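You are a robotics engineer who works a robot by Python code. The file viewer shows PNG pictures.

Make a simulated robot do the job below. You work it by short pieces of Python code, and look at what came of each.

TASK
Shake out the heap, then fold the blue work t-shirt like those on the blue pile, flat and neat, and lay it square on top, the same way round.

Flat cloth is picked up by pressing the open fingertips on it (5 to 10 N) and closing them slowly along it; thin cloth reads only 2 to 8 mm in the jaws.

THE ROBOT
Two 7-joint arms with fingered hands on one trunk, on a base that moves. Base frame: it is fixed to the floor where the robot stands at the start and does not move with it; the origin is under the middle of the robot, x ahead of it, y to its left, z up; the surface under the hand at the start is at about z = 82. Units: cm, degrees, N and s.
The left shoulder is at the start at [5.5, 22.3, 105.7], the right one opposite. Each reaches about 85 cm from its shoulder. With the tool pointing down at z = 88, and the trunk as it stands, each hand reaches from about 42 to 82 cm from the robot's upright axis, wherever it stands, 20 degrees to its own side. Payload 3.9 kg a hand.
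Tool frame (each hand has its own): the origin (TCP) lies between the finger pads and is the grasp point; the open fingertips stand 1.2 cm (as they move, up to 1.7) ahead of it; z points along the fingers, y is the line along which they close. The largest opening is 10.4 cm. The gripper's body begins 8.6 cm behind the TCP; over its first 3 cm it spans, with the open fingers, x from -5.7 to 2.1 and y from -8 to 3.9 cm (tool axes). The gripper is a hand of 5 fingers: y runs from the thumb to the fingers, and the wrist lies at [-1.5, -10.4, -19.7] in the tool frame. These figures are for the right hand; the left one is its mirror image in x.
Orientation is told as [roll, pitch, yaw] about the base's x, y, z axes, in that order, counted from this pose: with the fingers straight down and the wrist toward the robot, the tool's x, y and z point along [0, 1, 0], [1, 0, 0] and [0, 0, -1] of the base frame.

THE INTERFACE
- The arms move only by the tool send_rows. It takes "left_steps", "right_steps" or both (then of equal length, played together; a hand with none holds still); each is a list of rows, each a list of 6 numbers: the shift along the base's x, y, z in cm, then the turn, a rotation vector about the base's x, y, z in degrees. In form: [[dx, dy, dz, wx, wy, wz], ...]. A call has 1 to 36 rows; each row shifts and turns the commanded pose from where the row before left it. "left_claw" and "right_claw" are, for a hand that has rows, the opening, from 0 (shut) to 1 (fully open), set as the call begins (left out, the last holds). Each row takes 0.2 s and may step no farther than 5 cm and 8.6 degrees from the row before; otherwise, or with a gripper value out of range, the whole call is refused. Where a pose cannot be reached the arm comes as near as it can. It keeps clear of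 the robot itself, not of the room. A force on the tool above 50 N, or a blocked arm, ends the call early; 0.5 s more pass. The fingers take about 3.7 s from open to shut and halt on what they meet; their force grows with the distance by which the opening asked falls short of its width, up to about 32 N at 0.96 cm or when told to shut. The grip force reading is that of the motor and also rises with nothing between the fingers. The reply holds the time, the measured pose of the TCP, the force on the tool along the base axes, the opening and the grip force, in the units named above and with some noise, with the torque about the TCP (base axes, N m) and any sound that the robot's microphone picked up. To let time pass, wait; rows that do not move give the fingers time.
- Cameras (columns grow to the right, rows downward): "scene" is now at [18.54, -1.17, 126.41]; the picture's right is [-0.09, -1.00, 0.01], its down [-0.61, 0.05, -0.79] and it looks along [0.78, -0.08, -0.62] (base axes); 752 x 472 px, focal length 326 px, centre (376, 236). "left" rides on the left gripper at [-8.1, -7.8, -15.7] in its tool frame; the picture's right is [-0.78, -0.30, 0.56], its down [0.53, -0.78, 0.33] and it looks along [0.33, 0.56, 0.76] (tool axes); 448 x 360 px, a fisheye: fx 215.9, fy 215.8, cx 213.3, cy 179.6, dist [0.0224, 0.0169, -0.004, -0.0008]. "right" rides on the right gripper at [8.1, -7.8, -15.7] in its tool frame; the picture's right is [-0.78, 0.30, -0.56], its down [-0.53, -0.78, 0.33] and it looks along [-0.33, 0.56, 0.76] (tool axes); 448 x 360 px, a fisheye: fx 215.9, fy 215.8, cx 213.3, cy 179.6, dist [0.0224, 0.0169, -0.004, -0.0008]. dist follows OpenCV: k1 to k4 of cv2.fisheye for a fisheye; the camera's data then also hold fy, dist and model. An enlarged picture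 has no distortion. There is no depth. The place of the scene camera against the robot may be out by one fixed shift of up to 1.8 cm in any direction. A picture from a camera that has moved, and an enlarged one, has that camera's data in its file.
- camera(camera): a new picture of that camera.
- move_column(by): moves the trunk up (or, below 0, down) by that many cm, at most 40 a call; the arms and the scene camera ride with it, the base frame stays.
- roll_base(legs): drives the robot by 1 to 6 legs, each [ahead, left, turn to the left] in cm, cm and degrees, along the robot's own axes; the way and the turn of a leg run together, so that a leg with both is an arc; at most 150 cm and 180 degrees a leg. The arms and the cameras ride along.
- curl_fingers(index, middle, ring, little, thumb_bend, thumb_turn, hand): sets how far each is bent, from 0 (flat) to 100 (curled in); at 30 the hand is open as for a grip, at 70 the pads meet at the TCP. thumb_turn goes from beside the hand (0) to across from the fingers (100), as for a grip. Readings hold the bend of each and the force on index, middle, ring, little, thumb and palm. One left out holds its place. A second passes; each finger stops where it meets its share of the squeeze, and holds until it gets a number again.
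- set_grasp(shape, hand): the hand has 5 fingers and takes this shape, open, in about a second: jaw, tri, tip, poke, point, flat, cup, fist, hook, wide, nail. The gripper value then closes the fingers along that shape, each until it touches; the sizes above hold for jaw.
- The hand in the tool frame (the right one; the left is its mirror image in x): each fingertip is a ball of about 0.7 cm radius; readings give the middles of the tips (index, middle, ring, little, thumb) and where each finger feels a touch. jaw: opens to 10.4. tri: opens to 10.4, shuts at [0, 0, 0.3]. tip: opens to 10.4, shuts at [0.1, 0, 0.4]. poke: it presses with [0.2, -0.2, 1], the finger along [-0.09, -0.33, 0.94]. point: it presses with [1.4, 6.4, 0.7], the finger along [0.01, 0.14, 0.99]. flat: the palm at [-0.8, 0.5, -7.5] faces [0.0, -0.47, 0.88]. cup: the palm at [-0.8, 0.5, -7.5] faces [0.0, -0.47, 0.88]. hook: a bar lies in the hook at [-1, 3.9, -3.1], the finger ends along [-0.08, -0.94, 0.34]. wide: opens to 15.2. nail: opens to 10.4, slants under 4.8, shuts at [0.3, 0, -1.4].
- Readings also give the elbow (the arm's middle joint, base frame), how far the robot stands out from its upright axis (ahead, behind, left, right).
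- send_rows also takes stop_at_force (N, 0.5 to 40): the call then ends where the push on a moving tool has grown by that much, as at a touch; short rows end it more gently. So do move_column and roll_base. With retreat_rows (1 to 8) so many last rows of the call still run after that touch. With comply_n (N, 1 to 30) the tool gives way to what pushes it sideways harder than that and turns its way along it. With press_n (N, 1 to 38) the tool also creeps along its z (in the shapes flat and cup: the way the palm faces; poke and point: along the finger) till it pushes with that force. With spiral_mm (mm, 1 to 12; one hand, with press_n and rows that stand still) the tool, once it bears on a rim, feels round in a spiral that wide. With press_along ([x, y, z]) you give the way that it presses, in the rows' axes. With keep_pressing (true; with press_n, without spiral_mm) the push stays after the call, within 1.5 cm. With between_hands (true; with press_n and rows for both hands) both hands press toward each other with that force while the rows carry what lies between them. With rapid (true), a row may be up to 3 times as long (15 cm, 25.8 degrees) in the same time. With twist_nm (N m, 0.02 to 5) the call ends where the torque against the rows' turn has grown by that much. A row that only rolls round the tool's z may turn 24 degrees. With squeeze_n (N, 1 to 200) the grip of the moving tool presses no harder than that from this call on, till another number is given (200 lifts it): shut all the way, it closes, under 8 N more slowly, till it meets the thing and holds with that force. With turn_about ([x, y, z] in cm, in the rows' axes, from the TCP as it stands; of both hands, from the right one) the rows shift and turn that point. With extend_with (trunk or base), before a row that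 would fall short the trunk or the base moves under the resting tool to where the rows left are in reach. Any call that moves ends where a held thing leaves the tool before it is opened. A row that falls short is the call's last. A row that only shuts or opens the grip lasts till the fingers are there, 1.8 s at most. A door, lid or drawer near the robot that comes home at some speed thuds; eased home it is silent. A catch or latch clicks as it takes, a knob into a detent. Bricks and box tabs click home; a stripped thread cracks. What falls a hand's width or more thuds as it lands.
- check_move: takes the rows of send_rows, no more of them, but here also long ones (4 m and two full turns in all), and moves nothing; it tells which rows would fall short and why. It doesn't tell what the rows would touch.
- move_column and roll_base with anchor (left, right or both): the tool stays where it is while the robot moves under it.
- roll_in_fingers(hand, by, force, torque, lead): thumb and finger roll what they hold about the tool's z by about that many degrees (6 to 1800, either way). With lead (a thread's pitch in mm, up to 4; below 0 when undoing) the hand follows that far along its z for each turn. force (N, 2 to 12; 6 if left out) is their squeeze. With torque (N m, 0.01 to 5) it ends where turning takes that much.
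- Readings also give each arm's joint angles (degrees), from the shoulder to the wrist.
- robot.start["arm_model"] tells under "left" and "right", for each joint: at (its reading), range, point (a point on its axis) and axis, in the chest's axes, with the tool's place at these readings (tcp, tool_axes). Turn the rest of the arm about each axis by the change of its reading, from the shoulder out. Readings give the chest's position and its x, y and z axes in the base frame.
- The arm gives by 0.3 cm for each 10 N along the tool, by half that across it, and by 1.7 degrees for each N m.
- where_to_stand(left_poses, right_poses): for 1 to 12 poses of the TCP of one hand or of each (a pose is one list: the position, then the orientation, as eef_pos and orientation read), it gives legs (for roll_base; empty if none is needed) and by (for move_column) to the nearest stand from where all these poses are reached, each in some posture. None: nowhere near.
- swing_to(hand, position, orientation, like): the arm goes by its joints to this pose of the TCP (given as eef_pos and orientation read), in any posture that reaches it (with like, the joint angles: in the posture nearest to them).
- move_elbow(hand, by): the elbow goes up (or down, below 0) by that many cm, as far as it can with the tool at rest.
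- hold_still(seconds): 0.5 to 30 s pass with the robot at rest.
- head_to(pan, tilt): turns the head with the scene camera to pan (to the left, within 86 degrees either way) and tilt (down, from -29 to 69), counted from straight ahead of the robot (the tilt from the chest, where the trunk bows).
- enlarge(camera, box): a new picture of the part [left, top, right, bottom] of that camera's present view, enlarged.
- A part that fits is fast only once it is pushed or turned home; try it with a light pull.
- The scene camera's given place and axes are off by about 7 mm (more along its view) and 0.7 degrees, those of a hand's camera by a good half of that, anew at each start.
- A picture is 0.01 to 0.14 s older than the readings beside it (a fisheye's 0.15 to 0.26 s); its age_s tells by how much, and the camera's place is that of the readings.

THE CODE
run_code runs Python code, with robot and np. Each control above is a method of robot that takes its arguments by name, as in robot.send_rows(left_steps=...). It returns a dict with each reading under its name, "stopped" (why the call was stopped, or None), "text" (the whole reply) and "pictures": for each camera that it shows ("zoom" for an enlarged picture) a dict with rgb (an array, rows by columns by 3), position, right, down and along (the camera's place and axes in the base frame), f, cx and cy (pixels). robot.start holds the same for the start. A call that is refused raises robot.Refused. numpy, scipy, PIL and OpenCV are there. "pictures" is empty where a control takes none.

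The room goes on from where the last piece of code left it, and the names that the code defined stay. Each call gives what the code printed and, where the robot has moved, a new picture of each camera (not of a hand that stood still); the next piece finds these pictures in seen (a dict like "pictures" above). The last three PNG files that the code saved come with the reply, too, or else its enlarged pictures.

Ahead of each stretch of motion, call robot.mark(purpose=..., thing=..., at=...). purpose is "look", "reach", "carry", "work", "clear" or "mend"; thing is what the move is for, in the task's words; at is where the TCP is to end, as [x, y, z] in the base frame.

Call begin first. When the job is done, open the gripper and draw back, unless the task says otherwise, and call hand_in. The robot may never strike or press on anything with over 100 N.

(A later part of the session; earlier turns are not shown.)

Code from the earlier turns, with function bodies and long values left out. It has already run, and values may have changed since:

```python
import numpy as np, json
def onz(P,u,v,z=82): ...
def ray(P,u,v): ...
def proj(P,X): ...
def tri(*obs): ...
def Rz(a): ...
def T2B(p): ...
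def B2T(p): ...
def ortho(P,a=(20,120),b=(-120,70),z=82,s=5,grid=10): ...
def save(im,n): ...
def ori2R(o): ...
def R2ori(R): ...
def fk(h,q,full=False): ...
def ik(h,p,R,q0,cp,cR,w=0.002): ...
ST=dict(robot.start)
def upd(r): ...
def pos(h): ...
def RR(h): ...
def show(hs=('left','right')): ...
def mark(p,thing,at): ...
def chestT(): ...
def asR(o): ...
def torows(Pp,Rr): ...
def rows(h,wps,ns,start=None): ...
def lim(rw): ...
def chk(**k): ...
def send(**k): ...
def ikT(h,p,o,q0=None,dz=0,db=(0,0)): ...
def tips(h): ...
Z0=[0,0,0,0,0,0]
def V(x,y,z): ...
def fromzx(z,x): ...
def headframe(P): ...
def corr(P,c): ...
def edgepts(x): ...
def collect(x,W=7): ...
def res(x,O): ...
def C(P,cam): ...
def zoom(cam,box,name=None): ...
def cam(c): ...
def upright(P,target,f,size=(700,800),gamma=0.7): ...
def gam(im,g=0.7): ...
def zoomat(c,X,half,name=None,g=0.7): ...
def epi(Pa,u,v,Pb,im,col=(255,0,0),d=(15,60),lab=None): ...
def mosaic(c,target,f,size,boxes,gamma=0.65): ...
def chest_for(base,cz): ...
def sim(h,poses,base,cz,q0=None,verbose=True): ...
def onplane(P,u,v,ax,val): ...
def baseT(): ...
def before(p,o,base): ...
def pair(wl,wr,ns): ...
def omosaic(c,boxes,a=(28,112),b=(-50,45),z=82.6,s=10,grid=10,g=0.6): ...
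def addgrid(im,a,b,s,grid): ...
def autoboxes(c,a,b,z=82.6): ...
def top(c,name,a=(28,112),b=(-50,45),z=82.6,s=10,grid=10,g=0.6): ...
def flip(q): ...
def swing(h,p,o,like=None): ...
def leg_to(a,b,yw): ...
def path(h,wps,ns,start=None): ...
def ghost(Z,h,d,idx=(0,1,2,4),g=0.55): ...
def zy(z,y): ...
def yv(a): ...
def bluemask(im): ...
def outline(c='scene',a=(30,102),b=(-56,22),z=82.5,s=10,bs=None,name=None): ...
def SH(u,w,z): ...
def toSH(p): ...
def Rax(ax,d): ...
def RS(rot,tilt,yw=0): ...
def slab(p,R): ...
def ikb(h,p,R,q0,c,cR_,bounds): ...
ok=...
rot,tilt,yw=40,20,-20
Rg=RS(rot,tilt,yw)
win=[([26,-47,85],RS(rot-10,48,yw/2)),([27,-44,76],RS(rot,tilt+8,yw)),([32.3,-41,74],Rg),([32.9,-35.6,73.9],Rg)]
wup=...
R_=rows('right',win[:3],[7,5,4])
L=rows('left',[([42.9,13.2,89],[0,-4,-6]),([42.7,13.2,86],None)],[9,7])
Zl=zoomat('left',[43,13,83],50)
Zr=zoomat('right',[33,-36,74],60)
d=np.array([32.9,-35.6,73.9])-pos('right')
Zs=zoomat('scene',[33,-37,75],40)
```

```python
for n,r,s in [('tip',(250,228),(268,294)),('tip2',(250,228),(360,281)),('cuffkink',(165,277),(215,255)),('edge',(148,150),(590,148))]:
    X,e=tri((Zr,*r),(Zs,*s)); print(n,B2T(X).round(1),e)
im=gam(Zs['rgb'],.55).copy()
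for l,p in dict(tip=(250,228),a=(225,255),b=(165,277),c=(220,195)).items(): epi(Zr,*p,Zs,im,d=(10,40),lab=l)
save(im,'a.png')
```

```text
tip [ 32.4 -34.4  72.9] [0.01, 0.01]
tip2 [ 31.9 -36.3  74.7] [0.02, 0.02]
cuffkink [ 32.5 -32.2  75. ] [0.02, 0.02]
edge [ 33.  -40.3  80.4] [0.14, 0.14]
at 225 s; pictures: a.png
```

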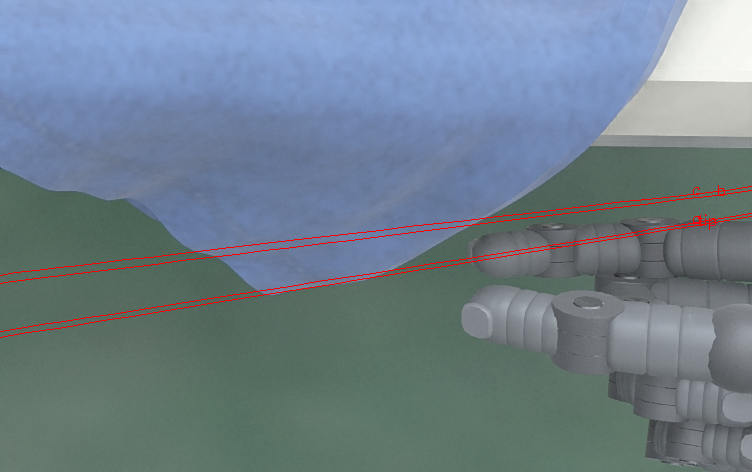

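```python
tg=[32.3,-34.6,74.8]; print(slab(tg,Rg))
L,R_=pair([([42.7,13.0,84.5],None),([42.7,13.0,83.45],None)],[([32.1,-38,74.5],None),(tg,None)],[3,3])
r=send(left_steps=L,right_steps=R_); show()
Zr=zoomat('right',[32.3,-35,74.5],50); im1=gam(Zr['rgb'],.55)
r=send(right_steps=[Z0],right_claw=0)
r=send(left_steps=[Z0]*3,press_n=4)
r=send(left_steps=[Z0]*8,left_claw=0,press_n=4); show()
Zl=zoomat('left',[43,13,83],50); Zr=zoomat('right',[32.3,-35,74.5],50)
save(np.hstack([gam(Zl['rgb'],.55),im1,gam(Zr['rgb'],.55)]),'a.png')
m=outline(name='b.png',a=(26,92),b=(-58,22),s=12,bs=[12,10,5,0,-5,-10,-15,-20,-28,-40,-48,-52])
```

```text
1.6915322675857132
left T [42.8 13.  83.4] ori [-0. -4. -6.] gap 2.74 grip 0.1 F [0.1, 0.3, 0.1] ff [0.1, 0.0, 0.0, 0.1, 0.0, 0.1] q [86, 60, -85, 114, 49, -62, 56]
right T [ 32.3 -34.6  74.9] ori [ 64.  37. -36.] gap 4.37 grip 0.1 F [0.0, -0.4, 0.2] ff [0.1, 0.1, 0.1, 0.0, 0.0, 0.0] q [43, 81, -75, 122, 19, -17, 160]
base T [-10.7 -10.9] 0.0 chest [ -9.6 -11.  108. ] bow 7.8 trunk [-19.7, 19.4] out [59.0, 42.0, 57.0, 61.0] t 227.2
left T [42.8 13.  83.4] ori [ 0. -4. -6.] gap 0.0 grip 15.4 F [0.5, 0.3, 4.0] ff [0.0, 0.0, 0.1, 0.1, 0.0, 0.0] q [86, 60, -84, 114, 49, -62, 56]
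right T [ 32.3 -34.6  74.9] ori [ 64.  37. -36.] gap 0.0 grip 14.6 F [0.1, -0.4, 0.1] ff [0.0, 0.1, 0.0, 0.1, 0.0, 0.1] q [43, 81, -75, 122, 19, -17, 160]
base T [-10.7 -10.9] 0.0 chest [ -9.7 -11.  108. ] bow 7.8 trunk [-19.7, 19.4] out [58.0, 42.0, 56.0, 61.0] t 234.4
b=12: near 40.8 far 78.6 width 37.8 mid 59.7
b=10: near 40.6 far 78.4 width 37.8 mid 59.5
b=5: near 39.9 far 78.1 width 38.2 mid 59.0
b=0: near 39.3 far 77.8 width 38.5 mid 58.6
b=-5: near 38.8 far 77.8 width 39.1 mid 58.3
b=-10: near 38.4 far 77.7 width 39.2 mid 58.0
b=-15: near 38.3 far 77.5 width 39.2 mid 57.9
b=-20: near 37.6 far 77.2 width 39.6 mid 57.4
b=-28: near 29.1 far 76.7 width 47.6 mid 52.9
b=-40: near 32.8 far 76.5 width 43.7 mid 54.7
b=-48: near 45.8 far 76.1 width 30.3 mid 60.9
b=-52: near 52.9 far 76.5 width 23.6 mid 64.7
at 234 s; pictures: scene, right, left, a.png, b.png
```

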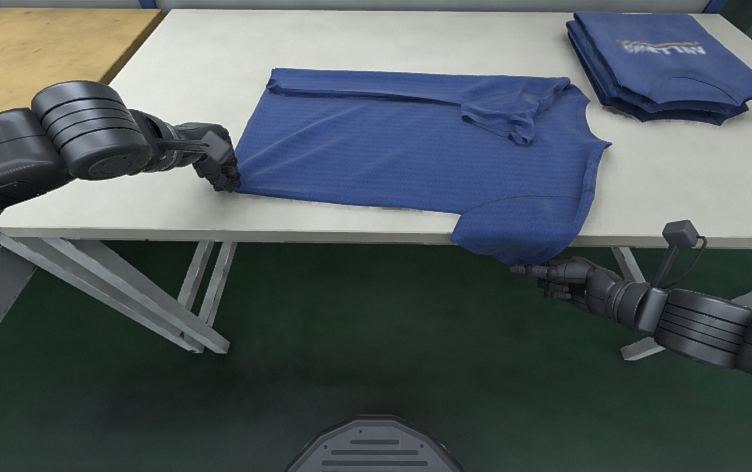

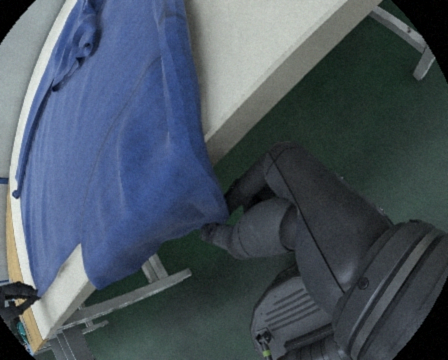

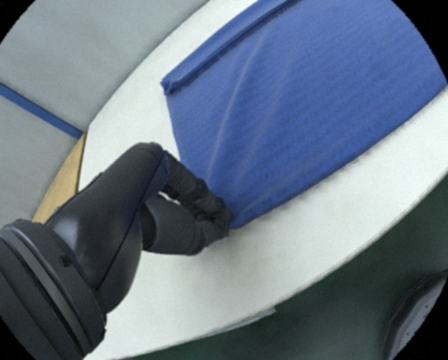

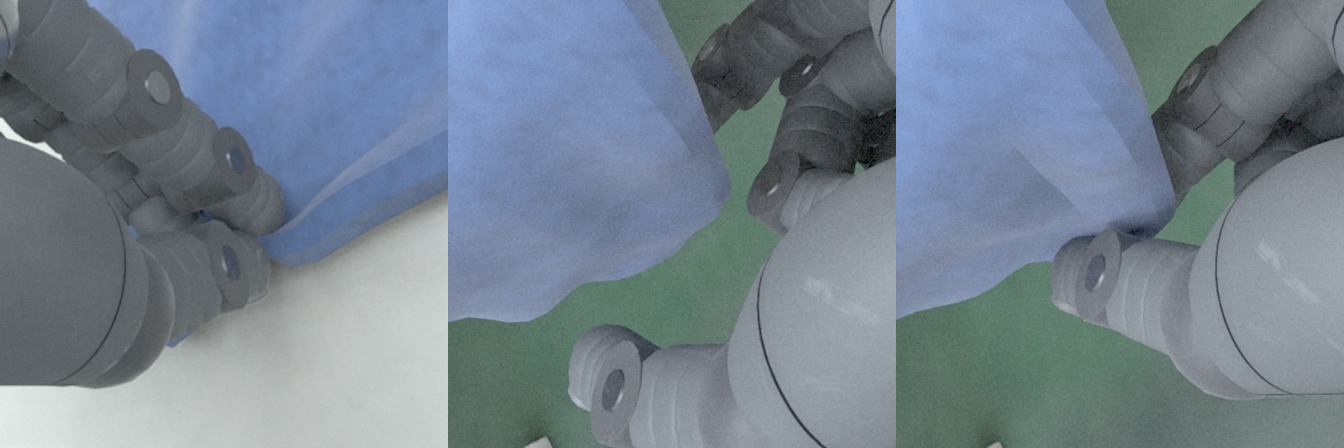

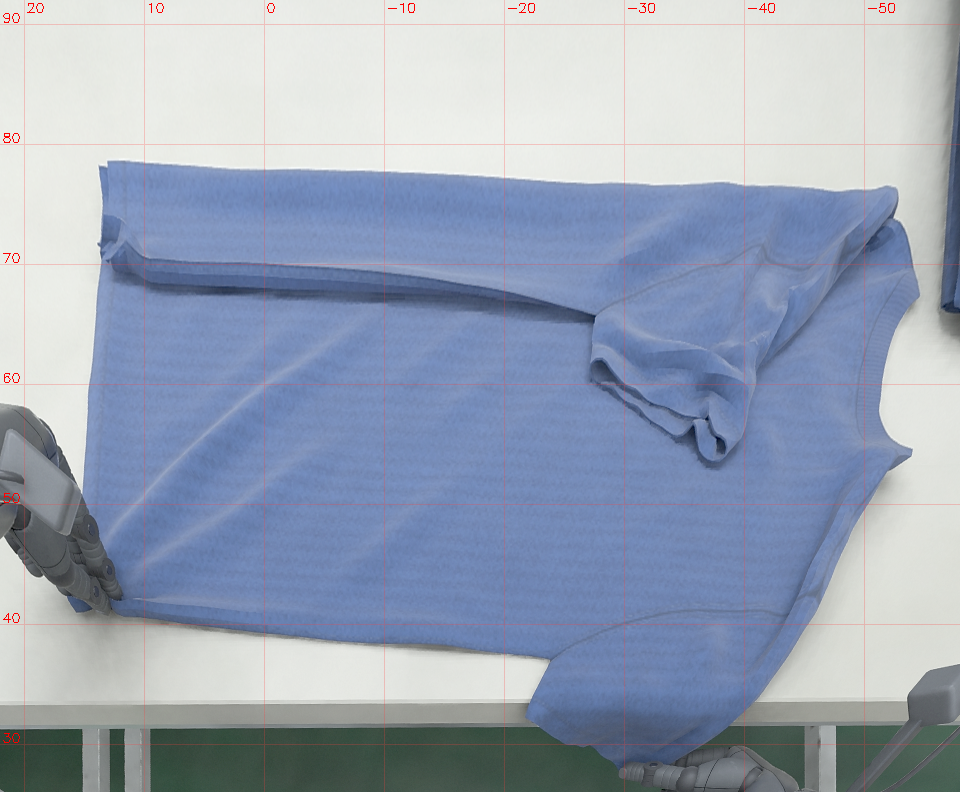

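```python
wr=[([27.8,-34.8,77.5],RS(52,20,-12)),([27,-35,85],RS(76,28,-4)),([32,-35.5,95.5],RS(102,40)),([38,-35.8,101],RS(116,48))]
wl=[([42.9,13,84],None),([43.3,13.1,85.3],None),([46,13.2,88.3],[0,4,-6]),([49,13.2,89.8],[0,10,-6])]
L,R_=pair(wl,wr,[4,5,5,3]); chk(left_steps=L,right_steps=R_)
```

```text
left_steps (np.float64(1.3), np.float64(2.0), 17)
right_steps (np.float64(3.1), np.float64(5.4), 17)
every row is in reach
left fingertips at the last pose, as now bent (base frame): [[42.1, 28.0, 89.1], [41.7, 29.9, 89.1], [41.1, 31.6, 89.5], [41.1, 33.2, 90.6], [41.0, 28.7, 89.2]]
right fingertips at the last pose, as now bent (base frame): [[47.8, -21.1, 100.4], [48.3, -24.4, 105.9], [46.9, -24.8, 106.9], [45.9, -24.9, 107.7], [47.9, -20.0, 101.3]]
at 234 s; pictures: scene
```

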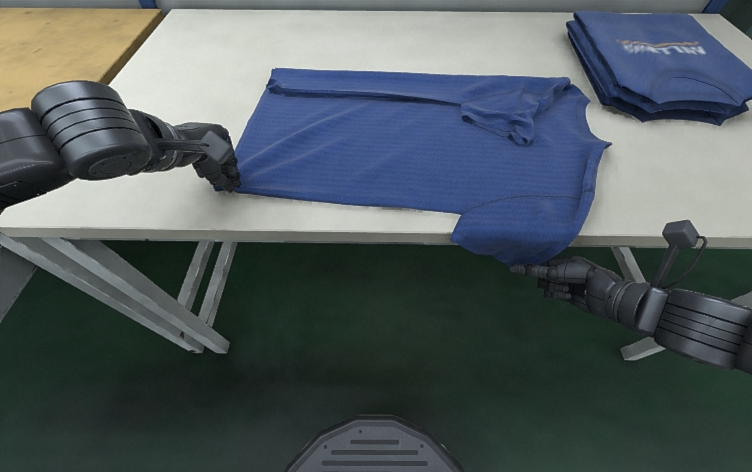

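```python
mark('work','blue work t-shirt (fold the near side)',[69,-37.2,85])
r=send(left_steps=L[:11],right_steps=R_[:11]); show()
Zl=zoomat('left',pos('left'),60); Zr=zoomat('right',pos('right'),60)
save(np.hstack([gam(Zl['rgb'],.55),gam(Zr['rgb'],.55)]),'a.png')
Zs=zoomat('scene',[42,-12,85],150,'b.png',0.6)
```

```text
left T [44.  13.2 86. ] ori [-0. -1. -6.] gap 0.0 grip 14.8 F [0.2, -0.1, -0.3] ff [0.0, 0.0, 0.0, 0.0, 0.0, 0.0] q [89, 58, -83, 110, 58, -66, 51]
right T [ 28.2 -35.1  89. ] ori [  6.  57. -86.] gap 0.0 grip 14.9 F [0.1, -0.2, -0.1] ff [0.2, 0.0, 0.0, 0.0, 0.1, 0.1] q [82, 80, -70, 124, 102, -78, 133]
base T [-10.7 -10.9] 0.0 chest [ -9.6 -11.  108. ] bow 7.9 trunk [-19.7, 19.4] out [59.0, 42.0, 56.0, 61.0] t 237.1
at 237 s; pictures: scene, right, left, a.png, b.png
```

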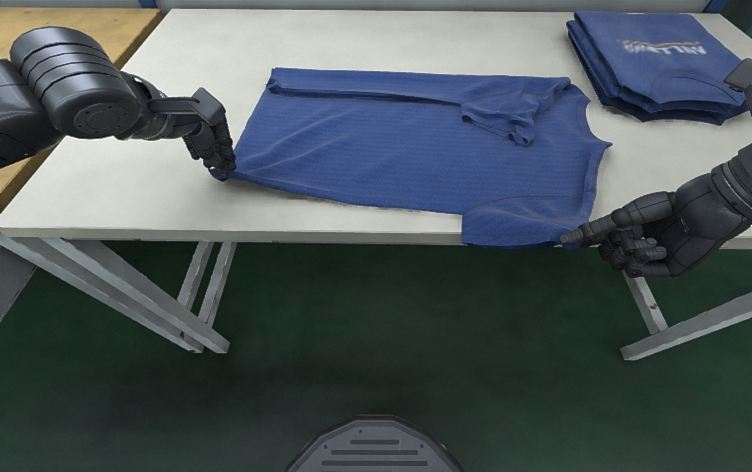

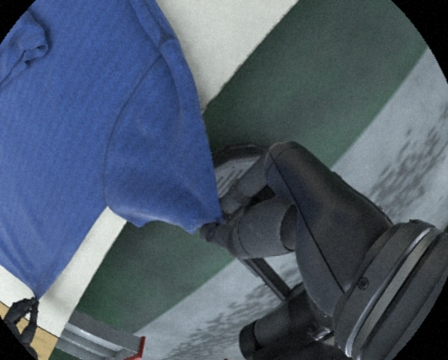

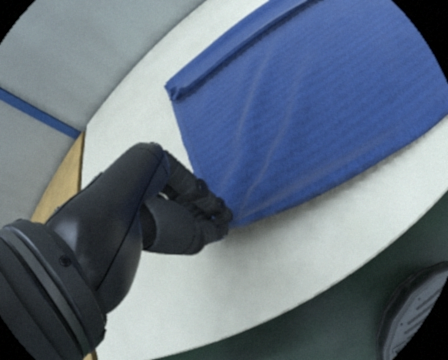

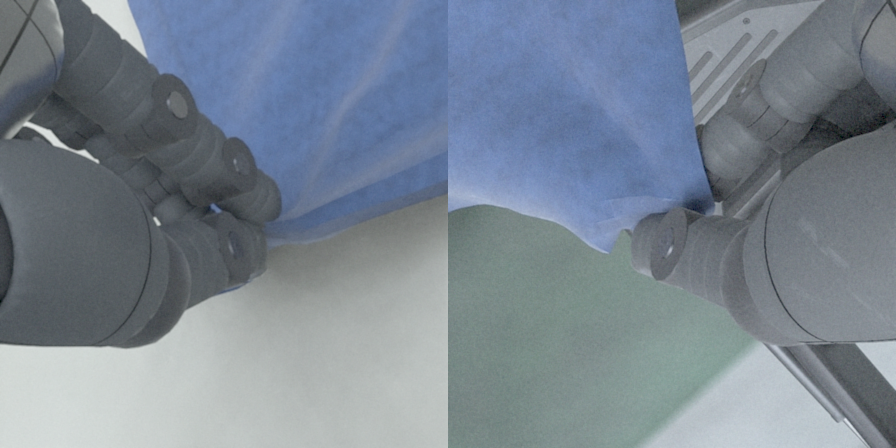

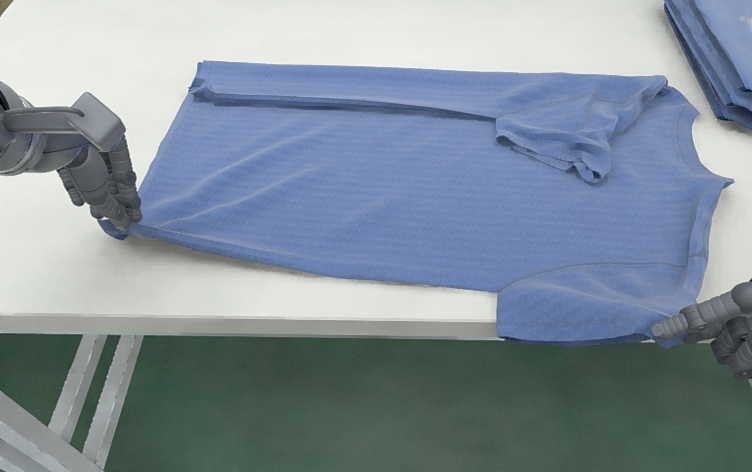

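```python
r=send(left_steps=L[11:],right_steps=R_[11:])
c=baseT(); upd(robot.roll_base(legs=[leg_to(c[0]+20,c[1]-1.2,c[2])],anchor='left')); show(); print(ST['right_elbow'],ST['left_elbow'])
Zs=zoomat('scene',[52,-12,88],190,'a.png',0.6)
wr=[([64.5,-37.3,95],RS(130,55)),([68,-37.4,88.5],RS(142,60))]
wl=[([53.5,12.9,88.8],[0,22,-5]),([56.3,12.7,86],[0,32,-5])]
L,R_=pair(wl,wr,[4,4]); chk(left_steps=L,right_steps=R_)
```

```text
left T [48.6 13.3 89.5] ori [-0. 10. -6.] gap 0.0 grip 15.5 F [0.1, 0.1, 0.2] ff [0.0, 0.0, 0.0, 0.1, 0.0, 0.0] q [95, 72, -79, 133, 73, -81, 56]
right T [ 57.7 -36.7 101. ] ori [ -21.   37. -123.] gap 0.0 grip 14.9 F [-0.1, 0.3, -0.1] ff [0.0, 0.0, 0.1, 0.0, 0.0, 0.0] q [112, 50, -84, 84, 114, -114, 152]
base T [  9.3 -12.2] 0.4 chest [ 10.1 -12.  107.9] bow 8.0 trunk [-19.6, 19.5] out [58.0, 42.0, 60.0, 53.0] t 243.6
[53.5, -42.3, 113.2] [10.4, 47.1, 107.2]
left_steps (np.float64(1.4), np.float64(3.0), 8)
right_steps (np.float64(2.6), np.float64(3.9), 8)
every row is in reach
left fingertips at the last pose, as now bent (base frame): [[49.0, 29.9, 85.6], [48.5, 31.8, 85.4], [48.1, 33.5, 86.0], [48.5, 35.2, 86.9], [48.1, 30.7, 86.0]]
right fingertips at the last pose, as now bent (base frame): [[76.4, -12.7, 88.0], [77.0, -14.6, 94.1], [75.9, -14.2, 95.3], [75.1, -13.8, 96.3], [77.1, -11.6, 88.4]]
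at 244 s; pictures: scene, right, left, a.png
```

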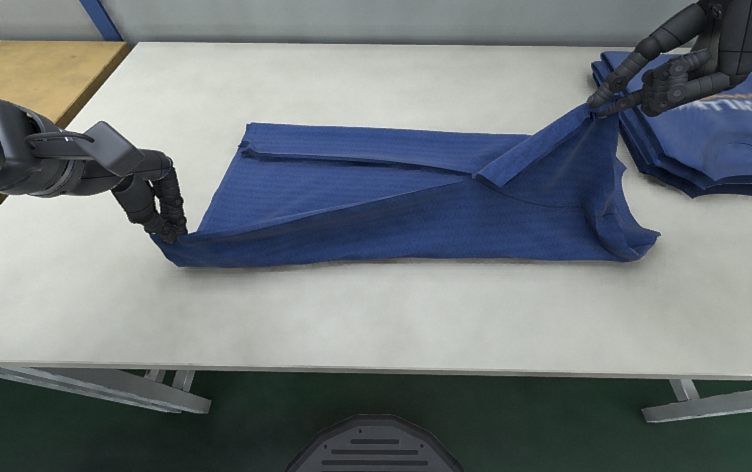

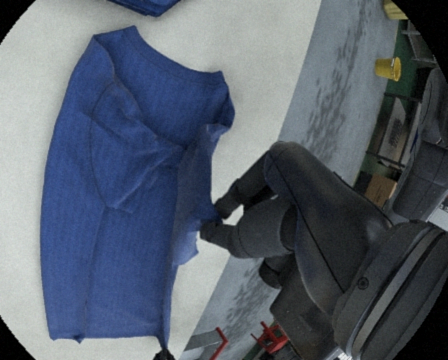

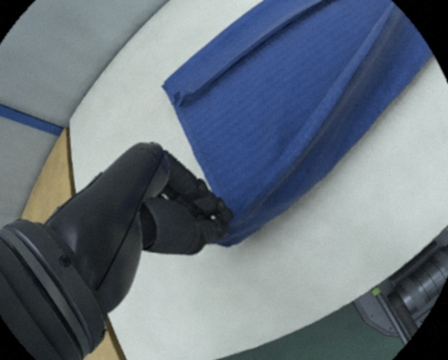

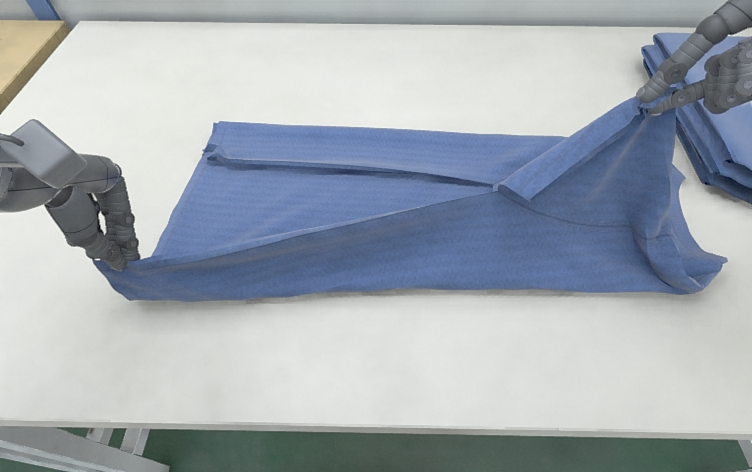

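```python
r=send(left_steps=L,right_steps=R_); show()
m=outline(name='a.png',a=(36,88),b=(-58,22),z=83,s=12,bs=[11,8,5,0,-5,-10,-15,-20,-25,-30,-35,-40,-45,-48,-52])
top('right','b.png',a=(36,88),b=(-58,22),z=83,s=12)
top('left','c.png',a=(36,88),b=(-58,22),z=83,s=12);
```

```text
left T [56.3 12.7 86. ] ori [ 0. 32. -5.] gap 0.0 grip 14.8 F [0.5, 0.4, -0.3] ff [0.1, 0.0, 0.0, 0.0, 0.0, 0.0] q [94, 51, -83, 99, 84, -91, 42]
right T [ 68.  -37.4  88.5] ori [ -24.   18. -146.] gap 0.0 grip 14.8 F [-0.4, 0.2, -0.1] ff [0.1, 0.0, 0.1, 0.0, 0.1, 0.0] q [106, 22, -113, 35, 121, -112, 147]
base T [  9.3 -12.2] 0.4 chest [ 10.2 -12.  107.9] bow 8.0 trunk [-19.6, 19.5] out [72.0, 42.0, 54.0, 40.0] t 247.0
b=11: near 48.6 far 77.3 width 28.8 mid 63.0
b=8: near 48.8 far 77.2 width 28.4 mid 63.0
b=5: near 48.7 far 77.0 width 28.3 mid 62.8
b=0: near 49.0 far 76.8 width 27.8 mid 62.9
b=-5: near 49.2 far 76.7 width 27.4 mid 63.0
b=-10: near 49.8 far 76.5 width 26.8 mid 63.1
b=-15: near 49.8 far 76.2 width 26.4 mid 63.0
b=-20: near 49.7 far 76.0 width 26.3 mid 62.8
b=-25: near 49.6 far 75.6 width 26.0 mid 62.6
b=-30: near 49.8 far 75.5 width 25.8 mid 62.6
b=-35: near 49.3 far 75.2 width 25.9 mid 62.3
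b=-40: near 49.2 far 74.4 width 25.2 mid 61.8
b=-45: near 49.1 far 73.8 width 24.8 mid 61.5
b=-48: near 49.4 far 74.4 width 25.0 mid 61.9
b=-52: near 51.6 far 74.1 width 22.5 mid 62.8
at 247 s; pictures: scene, right, left, a.png, b.png, c.png
```

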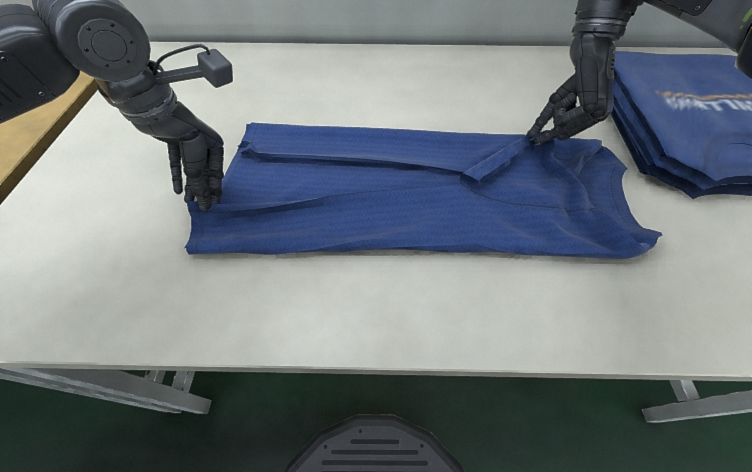

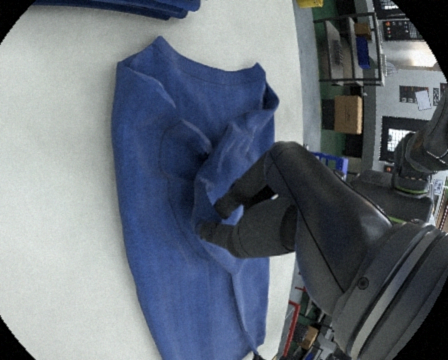

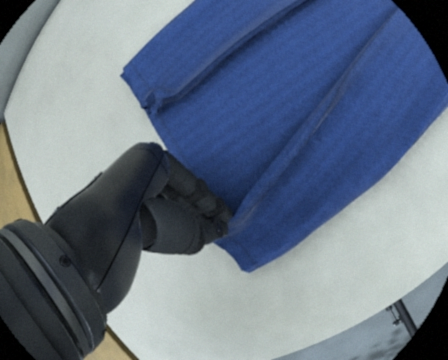

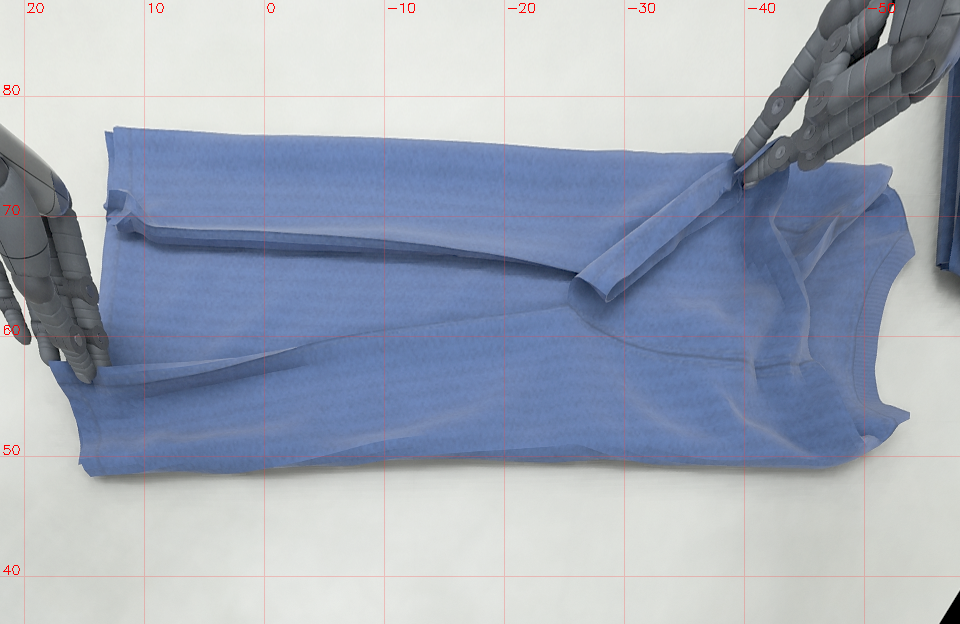

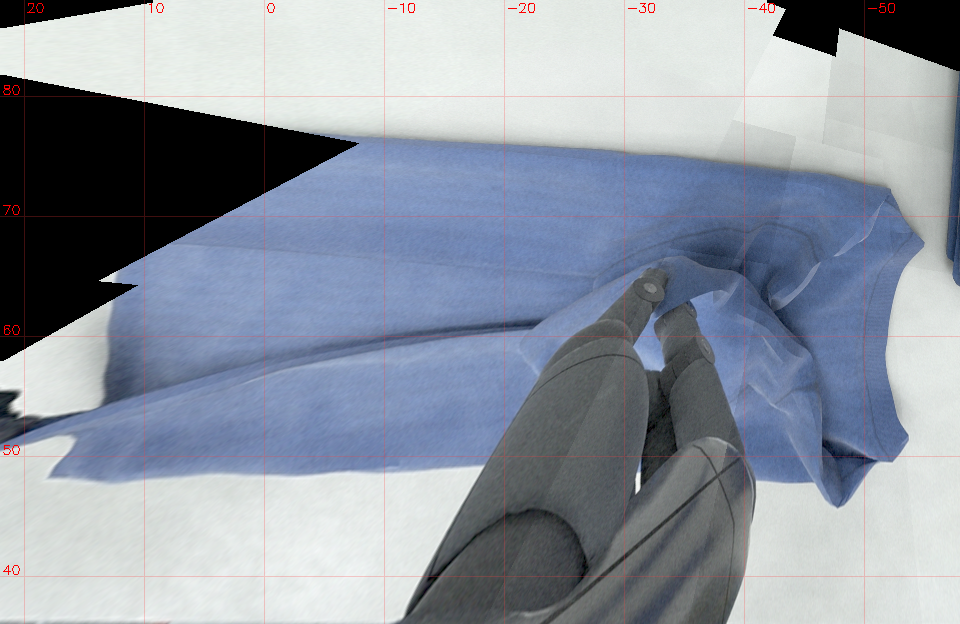

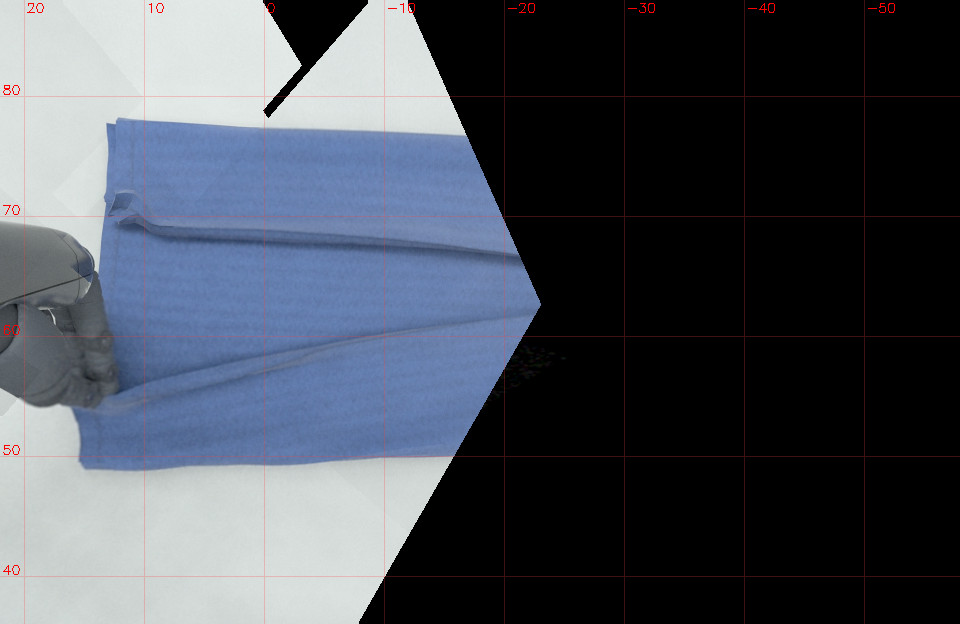

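```python
wr=[([61,-37,95],RS(130,55)),([54,-36.4,97.5],RS(120,50)),([59.5,-36.6,92],RS(132,56)),([63.8,-36.8,87],RS(146,62))]
wl=[([55.5,12.5,87],[0,28,-5]),([55,12.3,87.3],[0,28,-5]),([56.7,12.3,86.3],[0,32,-5]),([58,12.2,85.3],[0,36,-5])]
L,R_=pair(wl,wr,[4,4,4,4]); chk(left_steps=L,right_steps=R_)
mark('mend','blue work t-shirt (near fold width)',[64,-36.8,87])
r=send(left_steps=L,right_steps=R_); show()
m=outline(name='a.png',a=(36,88),b=(-58,22),z=83,s=12,bs=[11,8,5,0,-5,-10,-15,-20,-25,-30,-35,-40,-45,-48,-52])
top('right','b.png',a=(36,88),b=(-58,22),z=83,s=12)
Zs=zoomat('scene',[58,-38,85],75,'c.png',0.55)
```

```text
left_steps (np.float64(0.7), np.float64(1.0), 16)
right_steps (np.float64(2.7), np.float64(3.8), 16)
every row is in reach
left fingertips at the last pose, as now bent (base frame): [[50.7, 30.0, 84.9], [50.2, 32.0, 84.8], [49.8, 33.6, 85.3], [50.3, 35.3, 86.2], [49.9, 30.9, 85.4]]
right fingertips at the last pose, as now bent (base frame): [[72.2, -13.6, 86.5], [72.8, -15.3, 92.7], [71.7, -14.7, 93.9], [71.0, -14.1, 94.9], [72.9, -12.6, 86.9]]
left T [58.  12.2 85.3] ori [-0. 36. -5.] gap 0.0 grip 15.2 F [0.1, 0.3, -0.2] ff [0.0, 0.1, 0.1, 0.0, 0.1, 0.0] q [94, 46, -84, 90, 86, -92, 38]
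right T [ 63.6 -36.8  87. ] ori [ -24.   15. -149.] gap 0.0 grip 15.1 F [-0.1, 0.4, 0.1] ff [0.1, 0.0, 0.0, 0.1, 0.0, 0.1] q [110, 30, -118, 56, 127, -105, 161]
base T [  9.3 -12.2] 0.4 chest [ 10.1 -12.  108. ] bow 7.9 trunk [-19.6, 19.5] out [68.0, 42.0, 52.0, 45.0] t 250.7
b=11: near 49.0 far 77.3 width 28.3 mid 63.2
b=8: near 48.9 far 77.2 width 28.2 mid 63.0
b=5: near 48.7 far 77.0 width 28.3 mid 62.8
b=0: near 48.9 far 76.8 width 27.8 mid 62.8
b=-5: near 49.2 far 76.7 width 27.4 mid 63.0
b=-10: near 49.3 far 76.5 width 27.2 mid 62.9
b=-15: near 49.7 far 76.2 width 26.6 mid 63.0
b=-20: near 49.7 far 76.0 width 26.3 mid 62.8
b=-25: near 49.5 far 75.6 width 26.1 mid 62.5
b=-30: near 49.5 far 75.5 width 26.0 mid 62.5
b=-35: near 49.2 far 75.2 width 26.0 mid 62.2
b=-40: near 49.1 far 75.0 width 25.9 mid 62.0
b=-45: near 48.9 far 67.6 width 18.7 mid 58.2
b=-48: near 49.3 far 69.2 width 19.9 mid 59.3
b=-52: near 51.6 far 71.7 width 20.1 mid 61.6
at 251 s; pictures: scene, right, left, a.png, b.png, c.png
```

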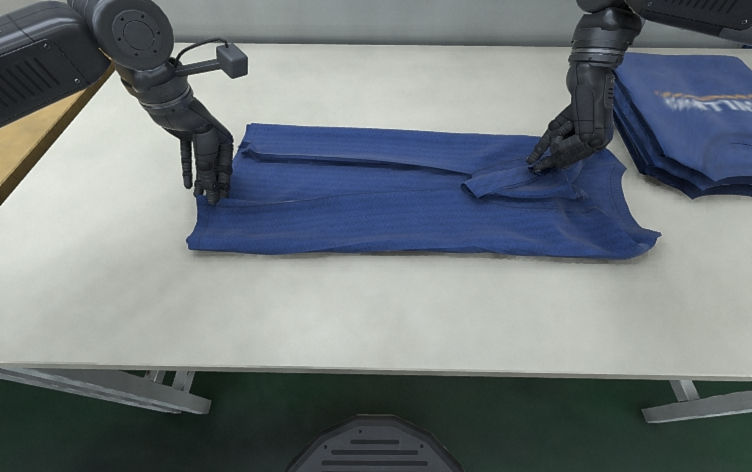

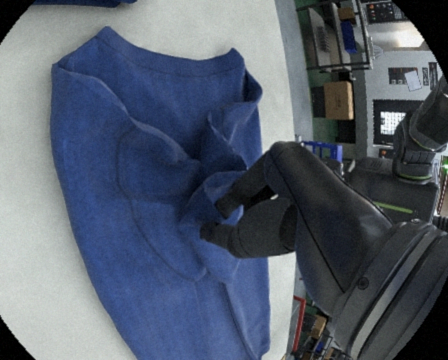

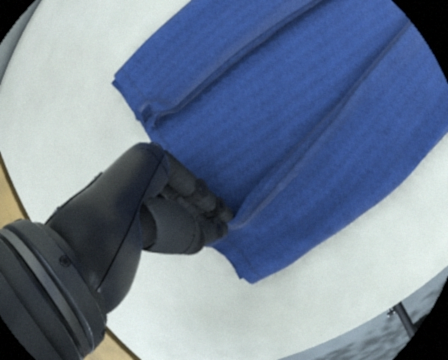

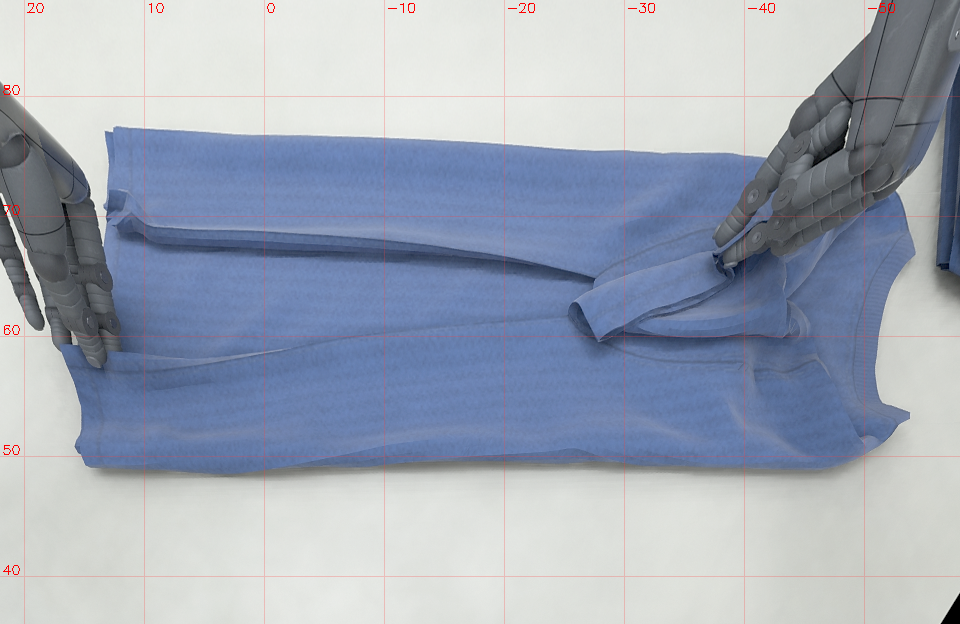

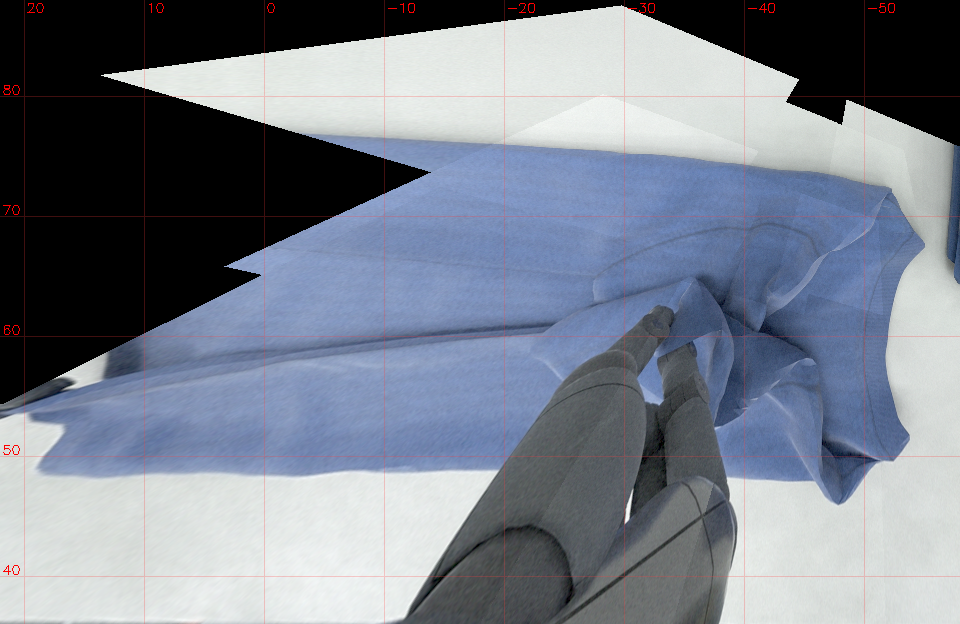

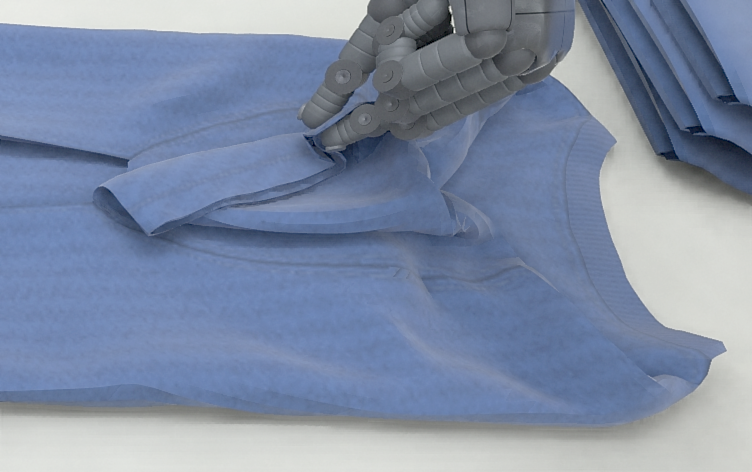

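```python
wr=[([58,-36.3,98],RS(128,54)),([49.5,-35.6,102.8],RS(116,48)),([44,-35.2,102],RS(110,46))]
wl=[([54,12.3,88.3],[0,24,-5]),([50,12.5,89.6],[0,12,-5]),([48,12.6,89.3],[0,8,-5])]
for a_,b_ in zip(wl,wr): print(round(np.linalg.norm(np.array(a_[0])-b_[0]),1))
L,R_=pair(wl,wr,[5,4,3]); chk(left_steps=L,right_steps=R_)
```

```text
49.7
49.9
49.6
left_steps (np.float64(1.2), np.float64(3.0), 12)
right_steps (np.float64(2.8), np.float64(4.0), 12)
every row is in reach
left fingertips at the last pose, as now bent (base frame): [[41.3, 27.1, 88.9], [40.9, 29.1, 88.8], [40.3, 30.7, 89.3], [40.2, 32.2, 90.5], [40.3, 27.9, 89.1]]
right fingertips at the last pose, as now bent (base frame): [[53.4, -18.5, 101.4], [53.8, -22.1, 106.6], [52.5, -22.6, 107.6], [51.4, -22.9, 108.4], [53.4, -17.5, 102.3]]
at 251 s; pictures: scene
```

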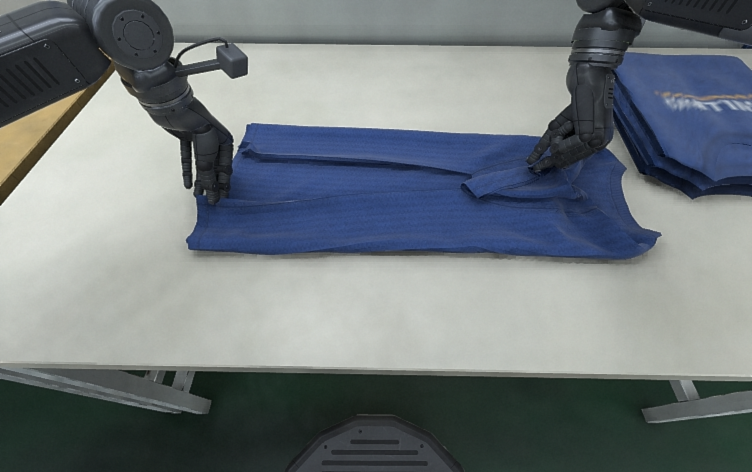

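```python
r=send(left_steps=L,right_steps=R_); show()
m=outline(name='a.png',a=(36,88),b=(-58,22),z=83,s=12,bs=[11,5,0,-10,-20,-30,-40,-45,-48])
top('right','b.png',a=(36,88),b=(-58,22),z=83,s=12);
```

```text
left T [48.  12.6 89.3] ori [ 0.  8. -5.] gap 0.0 grip 15.7 F [0.2, 0.0, -0.2] ff [0.0, 0.1, 0.1, 0.0, 0.1, 0.0] q [93, 72, -78, 136, 70, -82, 59]
right T [ 44.  -35.2 102. ] ori [ -18.   41. -117.] gap 0.0 grip 15.1 F [0.0, 0.0, -0.3] ff [0.0, 0.1, 0.1, 0.1, 0.0, 0.0] q [142, 65, -111, 117, 129, -100, 158]
base T [  9.3 -12.2] 0.4 chest [ 10.  -12.1 107.8] bow 7.9 trunk [-19.6, 19.5] out [45.0, 42.0, 59.0, 59.0] t 253.6
b=11: near 45.5 far 77.3 width 31.8 mid 61.4
b=5: near 45.8 far 77.0 width 31.2 mid 61.4
b=0: near 46.3 far 76.8 width 30.4 mid 61.5
b=-10: near 46.4 far 76.5 width 30.1 mid 61.5
b=-20: near 46.9 far 76.0 width 29.1 mid 61.5
b=-30: near 46.2 far 75.4 width 29.2 mid 60.8
b=-40: near 46.9 far 75.0 width 28.1 mid 61.0
b=-45: near 48.2 far 74.7 width 26.4 mid 61.5
b=-48: near 47.4 far 74.4 width 27.0 mid 60.9
at 255 s; pictures: scene, right, left, a.png, b.png
```

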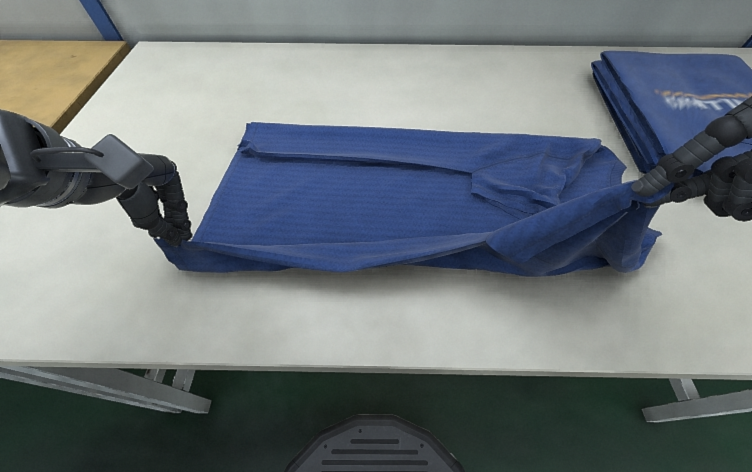

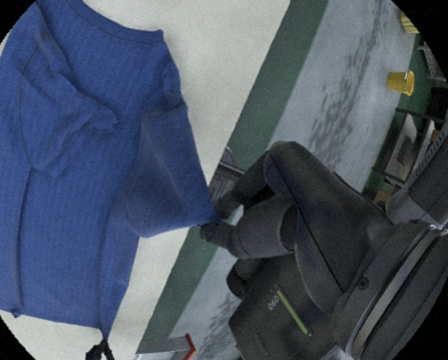

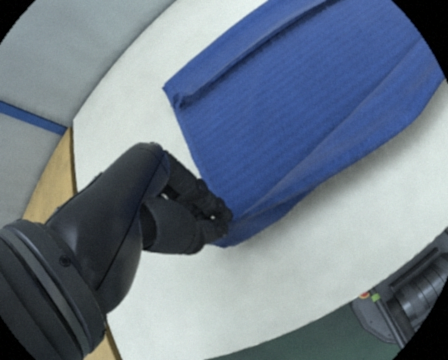

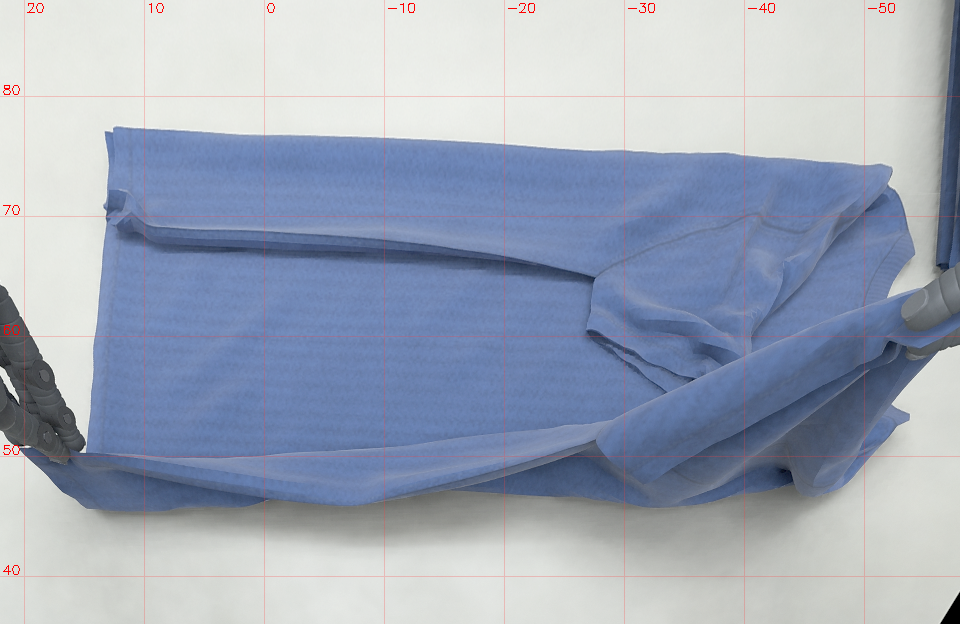

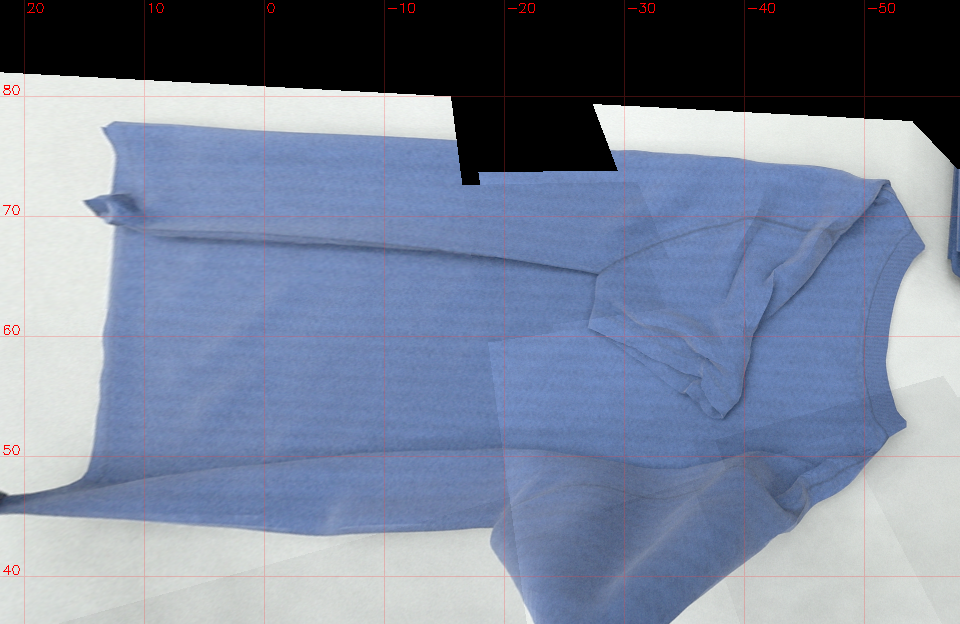

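```python
wr=[([52,-36.3,101.8],RS(118,49)),([60,-37,97.5],RS(128,54)),([65,-37.4,91.5],RS(138,58))]
wl=[([52,12.8,89.2],[0,18,-5]),([55,12.8,87.7],[0,28,-5]),([57.5,12.6,85.8],[0,36,-5])]
for a_,b_ in zip(wl,wr): print(round(np.linalg.norm(np.array(a_[0])-b_[0]),1))
L,R_=pair(wl,wr,[4,4,4]); chk(left_steps=L,right_steps=R_)
mark('work','blue work t-shirt (fold the near side)',[68,-37.4,86])
r=send(left_steps=L,right_steps=R_); show()
m=outline(name='a.png',a=(36,88),b=(-58,22),z=83,s=12,bs=[11,5,0,-10,-20,-30,-40,-45,-48])
top('right','b.png',a=(36,88),b=(-58,22),z=83,s=12);
```

```text
50.7
51.0
50.9
left_steps (np.float64(1.1), np.float64(2.5), 12)
right_steps (np.float64(2.5), np.float64(2.8), 12)
every row is in reach
left fingertips at the last pose, as now bent (base frame): [[50.1, 30.3, 85.3], [49.6, 32.2, 85.2], [49.2, 33.9, 85.8], [49.6, 35.6, 86.6], [49.2, 31.1, 85.8]]
right fingertips at the last pose, as now bent (base frame): [[73.7, -13.7, 90.9], [74.2, -15.8, 97.0], [73.1, -15.5, 98.2], [72.2, -15.2, 99.2], [74.2, -12.6, 91.4]]
left T [57.5 12.6 85.8] ori [-0. 36. -5.] gap 0.0 grip 15.7 F [0.3, -0.2, 0.1] ff [0.0, 0.0, 0.0, 0.0, 0.0, 0.0] q [94, 48, -83, 92, 87, -93, 38]
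right T [ 65.  -37.3  91.5] ori [ -25.   21. -142.] gap 0.0 grip 14.8 F [-0.2, 0.2, -0.1] ff [0.0, 0.0, 0.0, 0.1, 0.1, 0.0] q [116, 29, -121, 53, 129, -106, 150]
base T [  9.3 -12.2] 0.4 chest [ 10.2 -12.  107.9] bow 8.0 trunk [-19.6, 19.5] out [68.0, 42.0, 52.0, 44.0] t 257.6
b=11: near 48.8 far 77.3 width 28.6 mid 63.0
b=5: near 48.6 far 77.0 width 28.4 mid 62.8
b=0: near 48.7 far 76.8 width 28.1 mid 62.7
b=-10: near 49.2 far 76.5 width 27.3 mid 62.8
b=-20: near 49.3 far 76.0 width 26.7 mid 62.7
b=-30: near 48.9 far 75.5 width 26.6 mid 62.2
b=-40: near 48.3 far 75.0 width 26.7 mid 61.7
b=-45: near 48.2 far 77.2 width 28.9 mid 62.7
b=-48: near 48.8 far 74.4 width 25.7 mid 61.6
at 258 s; pictures: scene, right, left, a.png, b.png
```

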